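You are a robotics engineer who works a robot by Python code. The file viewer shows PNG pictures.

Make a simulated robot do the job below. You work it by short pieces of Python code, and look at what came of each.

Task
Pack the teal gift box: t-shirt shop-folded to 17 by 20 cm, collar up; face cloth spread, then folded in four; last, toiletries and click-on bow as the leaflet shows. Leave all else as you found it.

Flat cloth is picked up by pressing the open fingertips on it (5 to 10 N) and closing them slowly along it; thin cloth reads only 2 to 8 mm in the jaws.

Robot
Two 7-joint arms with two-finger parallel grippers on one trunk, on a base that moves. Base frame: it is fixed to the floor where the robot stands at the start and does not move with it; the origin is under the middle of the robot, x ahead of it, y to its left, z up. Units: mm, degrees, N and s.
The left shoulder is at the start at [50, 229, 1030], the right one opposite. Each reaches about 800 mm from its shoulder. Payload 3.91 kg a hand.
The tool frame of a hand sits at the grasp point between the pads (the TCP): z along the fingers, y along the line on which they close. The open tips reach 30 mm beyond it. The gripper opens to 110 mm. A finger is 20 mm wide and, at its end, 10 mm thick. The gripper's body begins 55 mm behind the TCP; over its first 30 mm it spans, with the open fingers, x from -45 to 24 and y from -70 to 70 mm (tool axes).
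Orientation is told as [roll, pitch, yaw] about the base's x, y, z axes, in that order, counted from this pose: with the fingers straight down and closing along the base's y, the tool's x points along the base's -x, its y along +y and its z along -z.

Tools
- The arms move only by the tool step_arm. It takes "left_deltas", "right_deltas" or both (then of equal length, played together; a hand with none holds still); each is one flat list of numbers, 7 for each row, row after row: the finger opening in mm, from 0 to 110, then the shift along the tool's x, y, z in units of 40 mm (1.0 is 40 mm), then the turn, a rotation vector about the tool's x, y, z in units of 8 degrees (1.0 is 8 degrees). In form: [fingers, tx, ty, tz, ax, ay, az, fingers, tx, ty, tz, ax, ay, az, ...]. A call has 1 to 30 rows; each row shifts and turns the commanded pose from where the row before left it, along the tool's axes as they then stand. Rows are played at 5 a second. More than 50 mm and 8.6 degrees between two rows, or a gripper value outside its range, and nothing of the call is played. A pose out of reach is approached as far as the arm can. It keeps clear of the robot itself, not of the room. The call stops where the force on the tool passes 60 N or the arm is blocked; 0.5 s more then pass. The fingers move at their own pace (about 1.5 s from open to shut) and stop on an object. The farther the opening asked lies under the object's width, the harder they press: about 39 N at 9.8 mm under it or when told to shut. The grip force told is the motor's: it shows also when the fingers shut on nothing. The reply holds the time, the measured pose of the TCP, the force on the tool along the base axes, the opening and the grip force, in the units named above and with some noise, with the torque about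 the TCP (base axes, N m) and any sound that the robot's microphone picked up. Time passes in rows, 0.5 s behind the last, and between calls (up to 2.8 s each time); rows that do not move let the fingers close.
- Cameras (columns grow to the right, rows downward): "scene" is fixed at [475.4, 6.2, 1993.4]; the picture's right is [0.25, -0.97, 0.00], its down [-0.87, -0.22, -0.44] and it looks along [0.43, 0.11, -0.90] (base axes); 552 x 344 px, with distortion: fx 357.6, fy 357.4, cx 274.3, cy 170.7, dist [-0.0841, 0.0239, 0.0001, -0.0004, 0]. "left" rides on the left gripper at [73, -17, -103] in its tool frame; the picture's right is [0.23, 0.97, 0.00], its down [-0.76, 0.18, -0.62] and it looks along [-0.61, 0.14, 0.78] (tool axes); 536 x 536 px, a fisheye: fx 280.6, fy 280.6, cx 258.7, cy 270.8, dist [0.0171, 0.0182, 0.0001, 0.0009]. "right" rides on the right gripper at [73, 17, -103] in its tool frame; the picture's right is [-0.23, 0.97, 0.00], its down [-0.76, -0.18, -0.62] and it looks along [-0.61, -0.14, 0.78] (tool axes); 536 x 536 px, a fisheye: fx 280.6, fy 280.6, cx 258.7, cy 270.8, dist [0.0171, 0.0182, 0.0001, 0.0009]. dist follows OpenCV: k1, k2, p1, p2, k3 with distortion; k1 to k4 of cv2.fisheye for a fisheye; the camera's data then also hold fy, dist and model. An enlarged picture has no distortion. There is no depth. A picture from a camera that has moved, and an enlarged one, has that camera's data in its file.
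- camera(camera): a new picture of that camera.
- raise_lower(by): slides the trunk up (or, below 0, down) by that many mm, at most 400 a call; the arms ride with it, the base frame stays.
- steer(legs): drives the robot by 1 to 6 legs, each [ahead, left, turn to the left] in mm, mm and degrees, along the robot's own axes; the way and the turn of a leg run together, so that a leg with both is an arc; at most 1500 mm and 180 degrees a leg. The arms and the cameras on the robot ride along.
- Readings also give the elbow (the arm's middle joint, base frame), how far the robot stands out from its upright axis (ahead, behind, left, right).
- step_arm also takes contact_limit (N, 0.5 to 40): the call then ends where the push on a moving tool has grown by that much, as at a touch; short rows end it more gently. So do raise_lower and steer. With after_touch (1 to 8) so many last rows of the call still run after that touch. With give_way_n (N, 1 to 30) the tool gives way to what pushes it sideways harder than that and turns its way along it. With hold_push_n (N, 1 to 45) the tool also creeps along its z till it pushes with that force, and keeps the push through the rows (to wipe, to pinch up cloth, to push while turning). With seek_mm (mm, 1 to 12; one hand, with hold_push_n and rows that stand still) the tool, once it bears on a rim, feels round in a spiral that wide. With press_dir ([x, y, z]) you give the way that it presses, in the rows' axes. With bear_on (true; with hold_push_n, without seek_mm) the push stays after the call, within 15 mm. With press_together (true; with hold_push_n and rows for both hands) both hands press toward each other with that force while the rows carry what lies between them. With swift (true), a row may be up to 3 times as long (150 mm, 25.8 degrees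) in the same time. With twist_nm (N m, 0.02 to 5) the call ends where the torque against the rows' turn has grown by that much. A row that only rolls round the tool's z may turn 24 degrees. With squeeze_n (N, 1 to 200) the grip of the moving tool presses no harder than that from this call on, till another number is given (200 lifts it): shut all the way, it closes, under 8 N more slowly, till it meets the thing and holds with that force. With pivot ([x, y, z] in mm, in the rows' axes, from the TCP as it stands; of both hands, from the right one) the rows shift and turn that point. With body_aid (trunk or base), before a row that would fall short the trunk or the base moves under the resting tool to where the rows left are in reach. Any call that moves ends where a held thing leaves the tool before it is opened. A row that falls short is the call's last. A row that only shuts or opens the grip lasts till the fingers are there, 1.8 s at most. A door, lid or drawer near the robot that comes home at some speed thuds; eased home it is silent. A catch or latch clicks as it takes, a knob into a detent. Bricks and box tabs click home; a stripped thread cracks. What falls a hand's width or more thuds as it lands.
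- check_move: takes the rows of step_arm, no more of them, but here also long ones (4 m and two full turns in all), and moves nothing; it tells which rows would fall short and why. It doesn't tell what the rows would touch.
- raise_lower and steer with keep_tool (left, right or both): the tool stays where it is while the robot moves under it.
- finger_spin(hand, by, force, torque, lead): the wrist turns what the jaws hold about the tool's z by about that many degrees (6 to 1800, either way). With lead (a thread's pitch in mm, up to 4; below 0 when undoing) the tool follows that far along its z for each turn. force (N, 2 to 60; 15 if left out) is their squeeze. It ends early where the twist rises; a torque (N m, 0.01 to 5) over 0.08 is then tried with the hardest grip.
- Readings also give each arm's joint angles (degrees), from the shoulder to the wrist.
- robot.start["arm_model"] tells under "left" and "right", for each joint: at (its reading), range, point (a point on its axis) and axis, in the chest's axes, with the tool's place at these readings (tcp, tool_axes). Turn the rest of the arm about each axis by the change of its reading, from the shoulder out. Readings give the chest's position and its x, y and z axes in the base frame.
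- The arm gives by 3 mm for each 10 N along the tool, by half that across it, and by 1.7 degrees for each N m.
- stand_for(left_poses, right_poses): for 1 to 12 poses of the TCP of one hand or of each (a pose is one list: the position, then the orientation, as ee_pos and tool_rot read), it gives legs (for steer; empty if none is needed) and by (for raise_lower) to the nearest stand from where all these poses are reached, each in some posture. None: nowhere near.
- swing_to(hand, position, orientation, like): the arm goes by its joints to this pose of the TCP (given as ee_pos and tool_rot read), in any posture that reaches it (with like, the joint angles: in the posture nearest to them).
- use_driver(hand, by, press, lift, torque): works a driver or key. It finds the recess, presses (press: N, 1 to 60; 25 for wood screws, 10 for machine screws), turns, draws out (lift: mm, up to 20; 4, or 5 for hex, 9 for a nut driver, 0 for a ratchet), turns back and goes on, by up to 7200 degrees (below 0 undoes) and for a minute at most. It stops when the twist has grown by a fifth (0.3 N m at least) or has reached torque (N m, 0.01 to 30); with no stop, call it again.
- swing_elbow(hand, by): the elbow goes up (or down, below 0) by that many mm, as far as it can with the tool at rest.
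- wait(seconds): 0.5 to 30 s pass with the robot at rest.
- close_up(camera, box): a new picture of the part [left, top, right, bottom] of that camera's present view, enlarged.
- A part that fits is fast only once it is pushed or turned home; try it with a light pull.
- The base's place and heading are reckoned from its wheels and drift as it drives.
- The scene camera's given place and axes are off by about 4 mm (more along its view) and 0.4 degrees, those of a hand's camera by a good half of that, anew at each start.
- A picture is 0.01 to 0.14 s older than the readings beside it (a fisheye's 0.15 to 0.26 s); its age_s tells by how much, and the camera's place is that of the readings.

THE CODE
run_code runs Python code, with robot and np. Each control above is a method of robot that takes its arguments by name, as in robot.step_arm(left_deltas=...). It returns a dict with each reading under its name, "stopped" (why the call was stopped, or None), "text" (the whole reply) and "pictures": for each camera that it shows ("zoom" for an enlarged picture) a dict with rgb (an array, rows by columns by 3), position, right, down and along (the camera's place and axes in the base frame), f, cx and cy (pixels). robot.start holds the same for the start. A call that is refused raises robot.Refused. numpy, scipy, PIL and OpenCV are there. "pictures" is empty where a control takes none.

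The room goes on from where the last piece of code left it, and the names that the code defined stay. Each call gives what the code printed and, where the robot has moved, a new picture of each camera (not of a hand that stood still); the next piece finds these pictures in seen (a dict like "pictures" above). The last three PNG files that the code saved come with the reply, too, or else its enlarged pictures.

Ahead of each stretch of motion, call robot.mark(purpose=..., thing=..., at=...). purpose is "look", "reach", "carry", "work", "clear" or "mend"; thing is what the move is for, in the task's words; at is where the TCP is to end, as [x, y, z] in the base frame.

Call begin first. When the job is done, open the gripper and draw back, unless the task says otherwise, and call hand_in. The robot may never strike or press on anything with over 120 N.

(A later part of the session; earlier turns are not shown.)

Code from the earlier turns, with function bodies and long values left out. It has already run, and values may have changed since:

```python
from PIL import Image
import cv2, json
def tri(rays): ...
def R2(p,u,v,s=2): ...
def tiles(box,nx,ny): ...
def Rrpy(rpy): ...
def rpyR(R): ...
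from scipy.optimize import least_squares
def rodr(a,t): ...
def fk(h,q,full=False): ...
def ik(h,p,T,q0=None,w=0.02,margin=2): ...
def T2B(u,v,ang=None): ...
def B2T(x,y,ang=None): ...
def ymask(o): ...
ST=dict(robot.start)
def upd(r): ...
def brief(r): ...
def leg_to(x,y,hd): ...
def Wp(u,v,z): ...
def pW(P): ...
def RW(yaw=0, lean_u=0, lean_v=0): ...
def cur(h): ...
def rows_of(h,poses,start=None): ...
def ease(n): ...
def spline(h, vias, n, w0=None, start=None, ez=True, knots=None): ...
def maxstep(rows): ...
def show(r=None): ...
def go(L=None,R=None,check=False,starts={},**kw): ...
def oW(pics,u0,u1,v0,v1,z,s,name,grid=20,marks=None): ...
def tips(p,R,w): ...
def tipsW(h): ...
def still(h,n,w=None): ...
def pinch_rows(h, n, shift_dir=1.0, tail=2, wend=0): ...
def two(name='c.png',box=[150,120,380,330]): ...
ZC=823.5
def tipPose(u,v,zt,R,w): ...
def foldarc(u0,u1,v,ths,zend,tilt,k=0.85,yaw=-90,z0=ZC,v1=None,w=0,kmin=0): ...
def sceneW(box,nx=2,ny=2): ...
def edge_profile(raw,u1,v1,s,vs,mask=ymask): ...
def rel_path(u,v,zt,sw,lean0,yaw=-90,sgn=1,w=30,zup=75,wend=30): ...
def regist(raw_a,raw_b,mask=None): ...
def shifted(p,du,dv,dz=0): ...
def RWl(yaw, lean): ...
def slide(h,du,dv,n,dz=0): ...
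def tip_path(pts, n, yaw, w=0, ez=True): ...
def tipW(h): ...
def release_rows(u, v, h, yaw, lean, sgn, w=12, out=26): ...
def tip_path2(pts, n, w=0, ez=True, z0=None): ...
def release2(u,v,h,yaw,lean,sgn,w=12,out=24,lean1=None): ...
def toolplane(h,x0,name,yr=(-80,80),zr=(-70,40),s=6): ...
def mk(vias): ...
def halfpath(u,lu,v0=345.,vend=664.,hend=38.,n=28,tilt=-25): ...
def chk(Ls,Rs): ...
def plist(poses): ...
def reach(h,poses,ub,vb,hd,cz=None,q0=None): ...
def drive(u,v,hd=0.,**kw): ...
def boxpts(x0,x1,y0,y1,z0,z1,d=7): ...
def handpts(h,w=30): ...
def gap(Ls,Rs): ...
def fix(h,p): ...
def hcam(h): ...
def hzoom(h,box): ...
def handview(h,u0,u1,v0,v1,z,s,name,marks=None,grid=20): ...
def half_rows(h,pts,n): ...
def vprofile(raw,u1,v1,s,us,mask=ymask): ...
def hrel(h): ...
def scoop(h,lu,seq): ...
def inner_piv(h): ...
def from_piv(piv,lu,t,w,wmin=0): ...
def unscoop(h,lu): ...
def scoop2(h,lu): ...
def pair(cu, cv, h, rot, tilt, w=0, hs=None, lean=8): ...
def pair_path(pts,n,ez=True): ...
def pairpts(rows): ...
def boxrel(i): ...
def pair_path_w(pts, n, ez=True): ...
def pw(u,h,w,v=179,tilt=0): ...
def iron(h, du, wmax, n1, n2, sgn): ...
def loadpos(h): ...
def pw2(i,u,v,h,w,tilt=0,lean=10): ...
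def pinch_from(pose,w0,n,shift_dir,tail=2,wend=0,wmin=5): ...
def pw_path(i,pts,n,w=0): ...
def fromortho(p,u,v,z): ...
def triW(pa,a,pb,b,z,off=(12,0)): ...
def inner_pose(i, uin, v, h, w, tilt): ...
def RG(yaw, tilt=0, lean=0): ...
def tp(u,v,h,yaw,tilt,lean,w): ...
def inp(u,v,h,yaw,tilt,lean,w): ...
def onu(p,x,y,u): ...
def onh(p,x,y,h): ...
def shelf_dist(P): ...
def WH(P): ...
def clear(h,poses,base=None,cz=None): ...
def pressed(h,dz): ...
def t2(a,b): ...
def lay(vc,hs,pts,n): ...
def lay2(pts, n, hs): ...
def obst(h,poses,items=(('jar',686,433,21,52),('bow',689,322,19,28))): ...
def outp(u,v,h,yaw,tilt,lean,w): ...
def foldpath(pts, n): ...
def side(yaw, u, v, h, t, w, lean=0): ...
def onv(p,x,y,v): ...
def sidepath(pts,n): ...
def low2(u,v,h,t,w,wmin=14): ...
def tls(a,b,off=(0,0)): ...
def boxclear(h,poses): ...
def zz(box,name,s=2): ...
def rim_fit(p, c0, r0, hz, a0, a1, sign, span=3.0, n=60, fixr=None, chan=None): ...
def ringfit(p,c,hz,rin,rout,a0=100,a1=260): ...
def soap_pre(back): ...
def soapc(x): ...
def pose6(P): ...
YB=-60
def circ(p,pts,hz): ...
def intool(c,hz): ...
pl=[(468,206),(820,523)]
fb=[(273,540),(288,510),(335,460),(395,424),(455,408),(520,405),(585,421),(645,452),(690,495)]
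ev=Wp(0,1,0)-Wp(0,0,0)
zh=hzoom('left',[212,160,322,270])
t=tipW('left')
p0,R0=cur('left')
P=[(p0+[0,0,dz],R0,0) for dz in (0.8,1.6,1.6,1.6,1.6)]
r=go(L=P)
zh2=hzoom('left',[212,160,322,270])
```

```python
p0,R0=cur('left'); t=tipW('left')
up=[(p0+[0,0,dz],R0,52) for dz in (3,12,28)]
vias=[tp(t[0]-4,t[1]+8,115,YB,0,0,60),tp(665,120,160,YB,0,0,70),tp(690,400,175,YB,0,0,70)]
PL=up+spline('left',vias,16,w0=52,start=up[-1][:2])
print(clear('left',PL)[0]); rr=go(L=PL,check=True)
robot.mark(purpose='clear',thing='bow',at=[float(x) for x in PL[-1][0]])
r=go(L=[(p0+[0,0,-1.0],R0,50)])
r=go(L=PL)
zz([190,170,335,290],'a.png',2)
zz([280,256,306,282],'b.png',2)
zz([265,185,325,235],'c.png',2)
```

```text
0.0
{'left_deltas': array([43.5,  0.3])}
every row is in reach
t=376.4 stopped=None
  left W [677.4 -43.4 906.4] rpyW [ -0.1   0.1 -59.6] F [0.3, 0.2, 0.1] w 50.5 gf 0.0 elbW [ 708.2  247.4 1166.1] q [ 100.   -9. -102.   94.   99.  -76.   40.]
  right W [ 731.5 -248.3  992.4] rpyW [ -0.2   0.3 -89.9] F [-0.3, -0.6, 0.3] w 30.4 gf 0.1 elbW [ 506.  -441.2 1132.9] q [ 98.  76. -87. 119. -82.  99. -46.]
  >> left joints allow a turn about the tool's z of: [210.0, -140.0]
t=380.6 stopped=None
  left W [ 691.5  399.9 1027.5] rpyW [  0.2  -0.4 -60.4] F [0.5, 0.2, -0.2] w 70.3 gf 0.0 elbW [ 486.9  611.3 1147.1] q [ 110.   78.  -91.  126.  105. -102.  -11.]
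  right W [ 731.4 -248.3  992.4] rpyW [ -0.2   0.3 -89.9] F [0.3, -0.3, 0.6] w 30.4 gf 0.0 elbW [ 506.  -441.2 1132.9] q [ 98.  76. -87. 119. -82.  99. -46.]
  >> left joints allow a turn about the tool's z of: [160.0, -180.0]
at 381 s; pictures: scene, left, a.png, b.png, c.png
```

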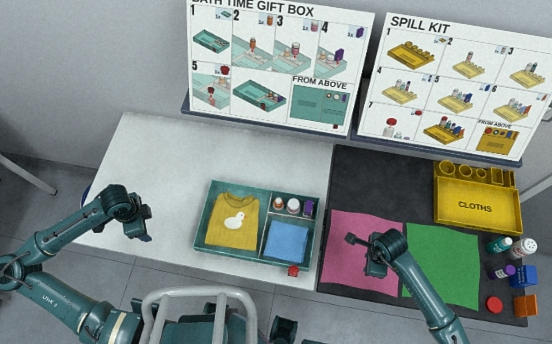

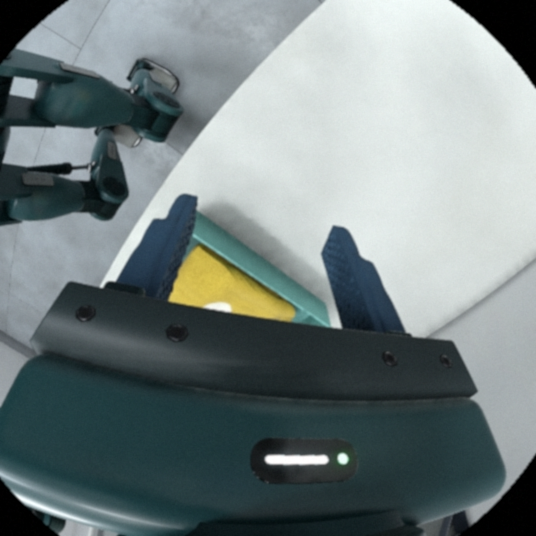

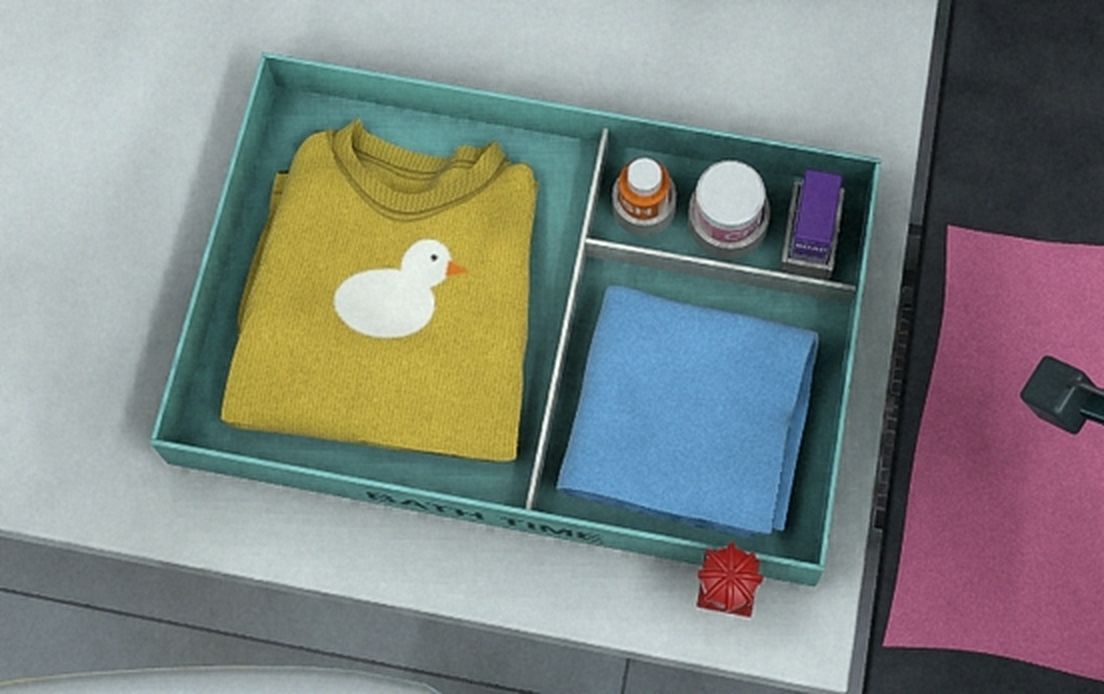

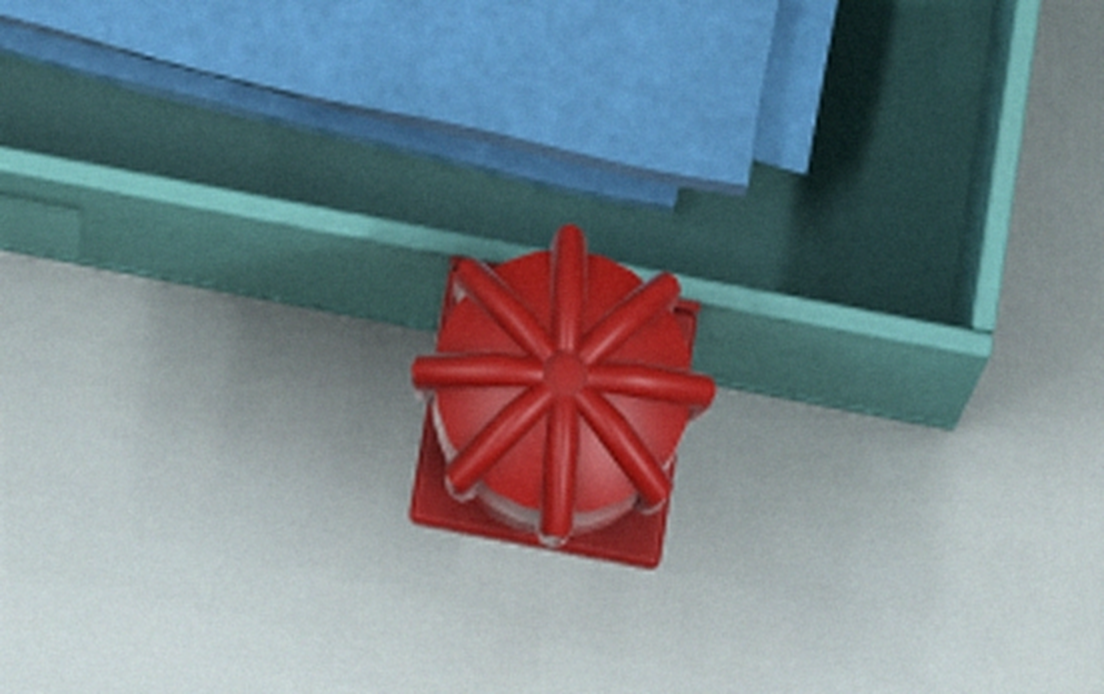

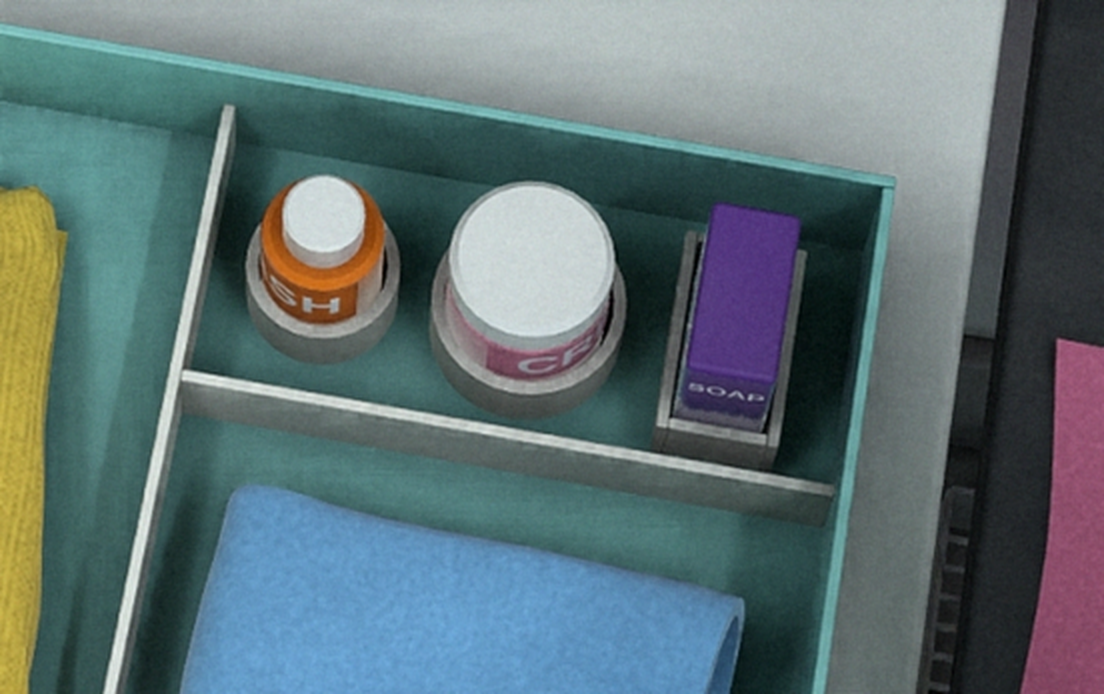

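```python
pics=tiles([190,170,335,290],3,3)
oW(pics,660,960,-110,300,ZC+15,2.6,'a.png',grid=20)
a=robot.start['pictures']['scene']['rgb']; b=robot.camera(camera='scene')['pictures']['scene']['rgb']
Image.fromarray(np.vstack([a,b])).resize((1104,1376),Image.LANCZOS).save('b.png')
for p in pics[:0]: pass
raw=oW(pics,660,960,-110,300,ZC+15,2,'t.png',grid=0) if False else None
from scipy import ndimage as ndi
z=robot.close_up(camera='scene',box=[190,170,335,290])['pictures']['zoom']
hsv=cv2.cvtColor(z['rgb'],cv2.COLOR_RGB2HSV)
for name,m,hz in [('shirt',(hsv[...,0]>18)&(hsv[...,0]<35)&(hsv[...,1]>120),12),('cloth',(hsv[...,0]>100)&(hsv[...,0]<115)&(hsv[...,1]>90)&(hsv[...,2]>110),7)]:
    lab,n=ndi.label(ndi.binary_opening(m)); k=np.argmax(np.bincount(lab.ravel())[1:])+1; m=ndi.binary_fill_holes(lab==k)
    c=cv2.findContours(m.astype(np.uint8),cv2.RETR_EXTERNAL,cv2.CHAIN_APPROX_NONE)[0][0][:,0]
    Q=np.array([onh(z,x,y,hz)[:2] for x,y in c],np.float32); print(name,cv2.minAreaRect(Q),Q.min(0),Q.max(0))
```

```text
shirt ((826.4956665039062, 178.1175994873047), (194.649658203125, 175.14349365234375), 2.6625030040740967) [726.   86.8] [923.2 265.1]
cloth ((784.0097045898438, -7.0973052978515625), (130.39694213867188, 127.12716674804688), 87.30672454833984) [718.9 -72.8] [850.   59.6]
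at 381 s; pictures: a.png, b.png
```

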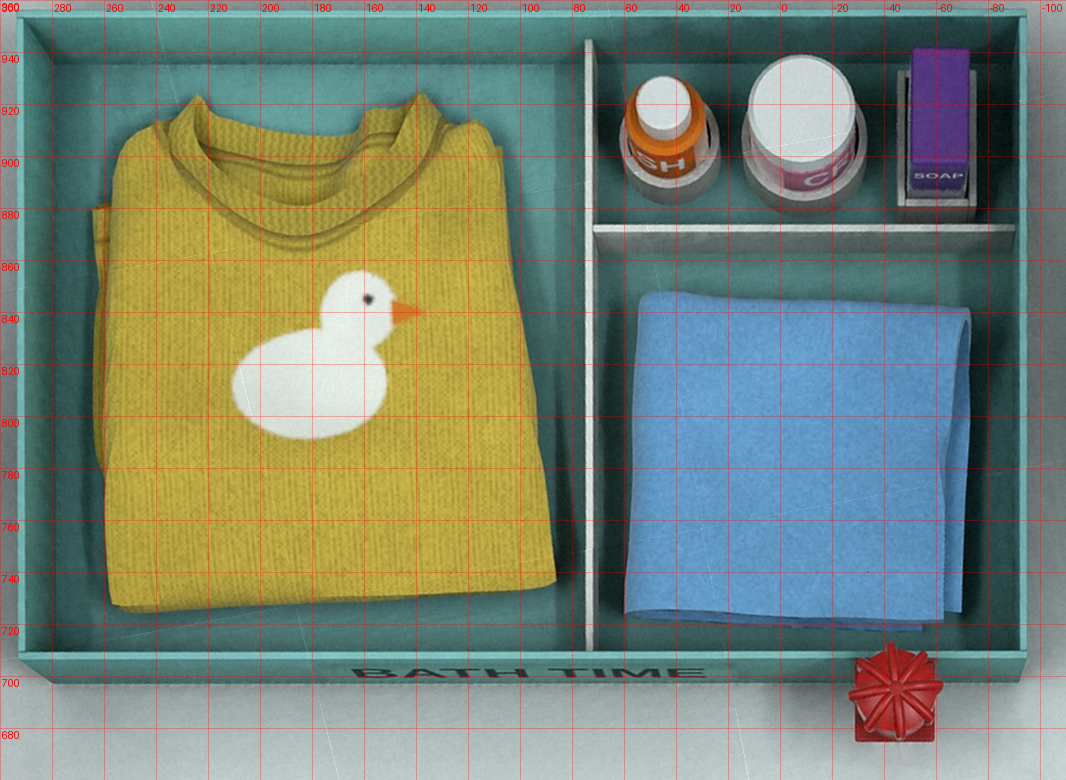

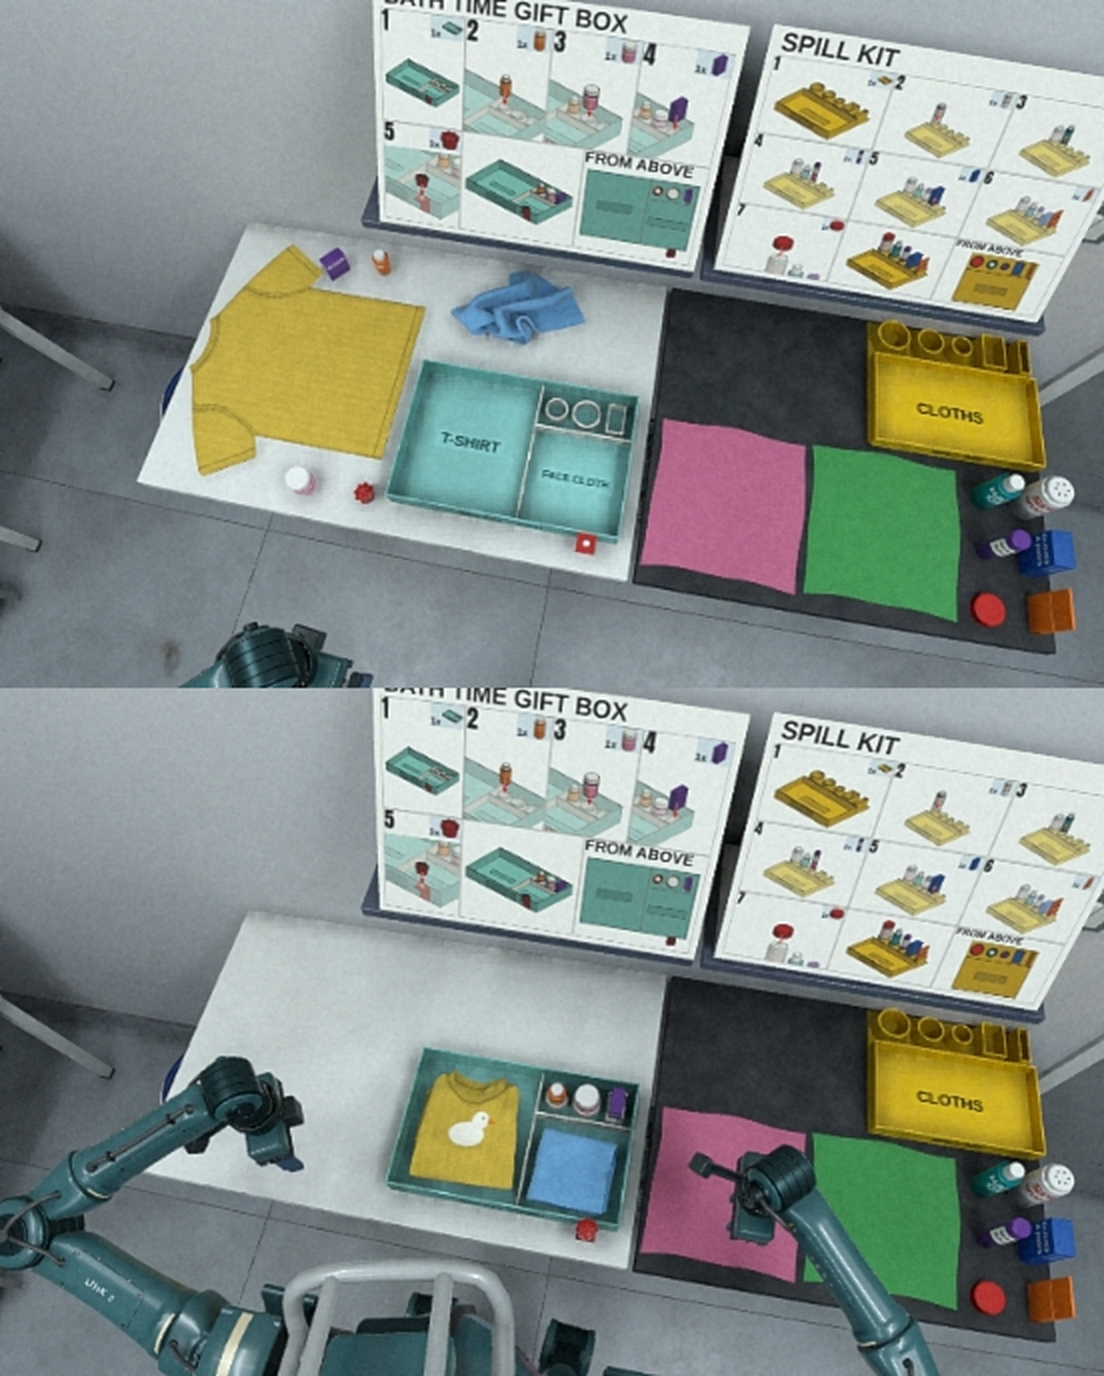

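Request:
hand_in()

```text
Handed in.
```

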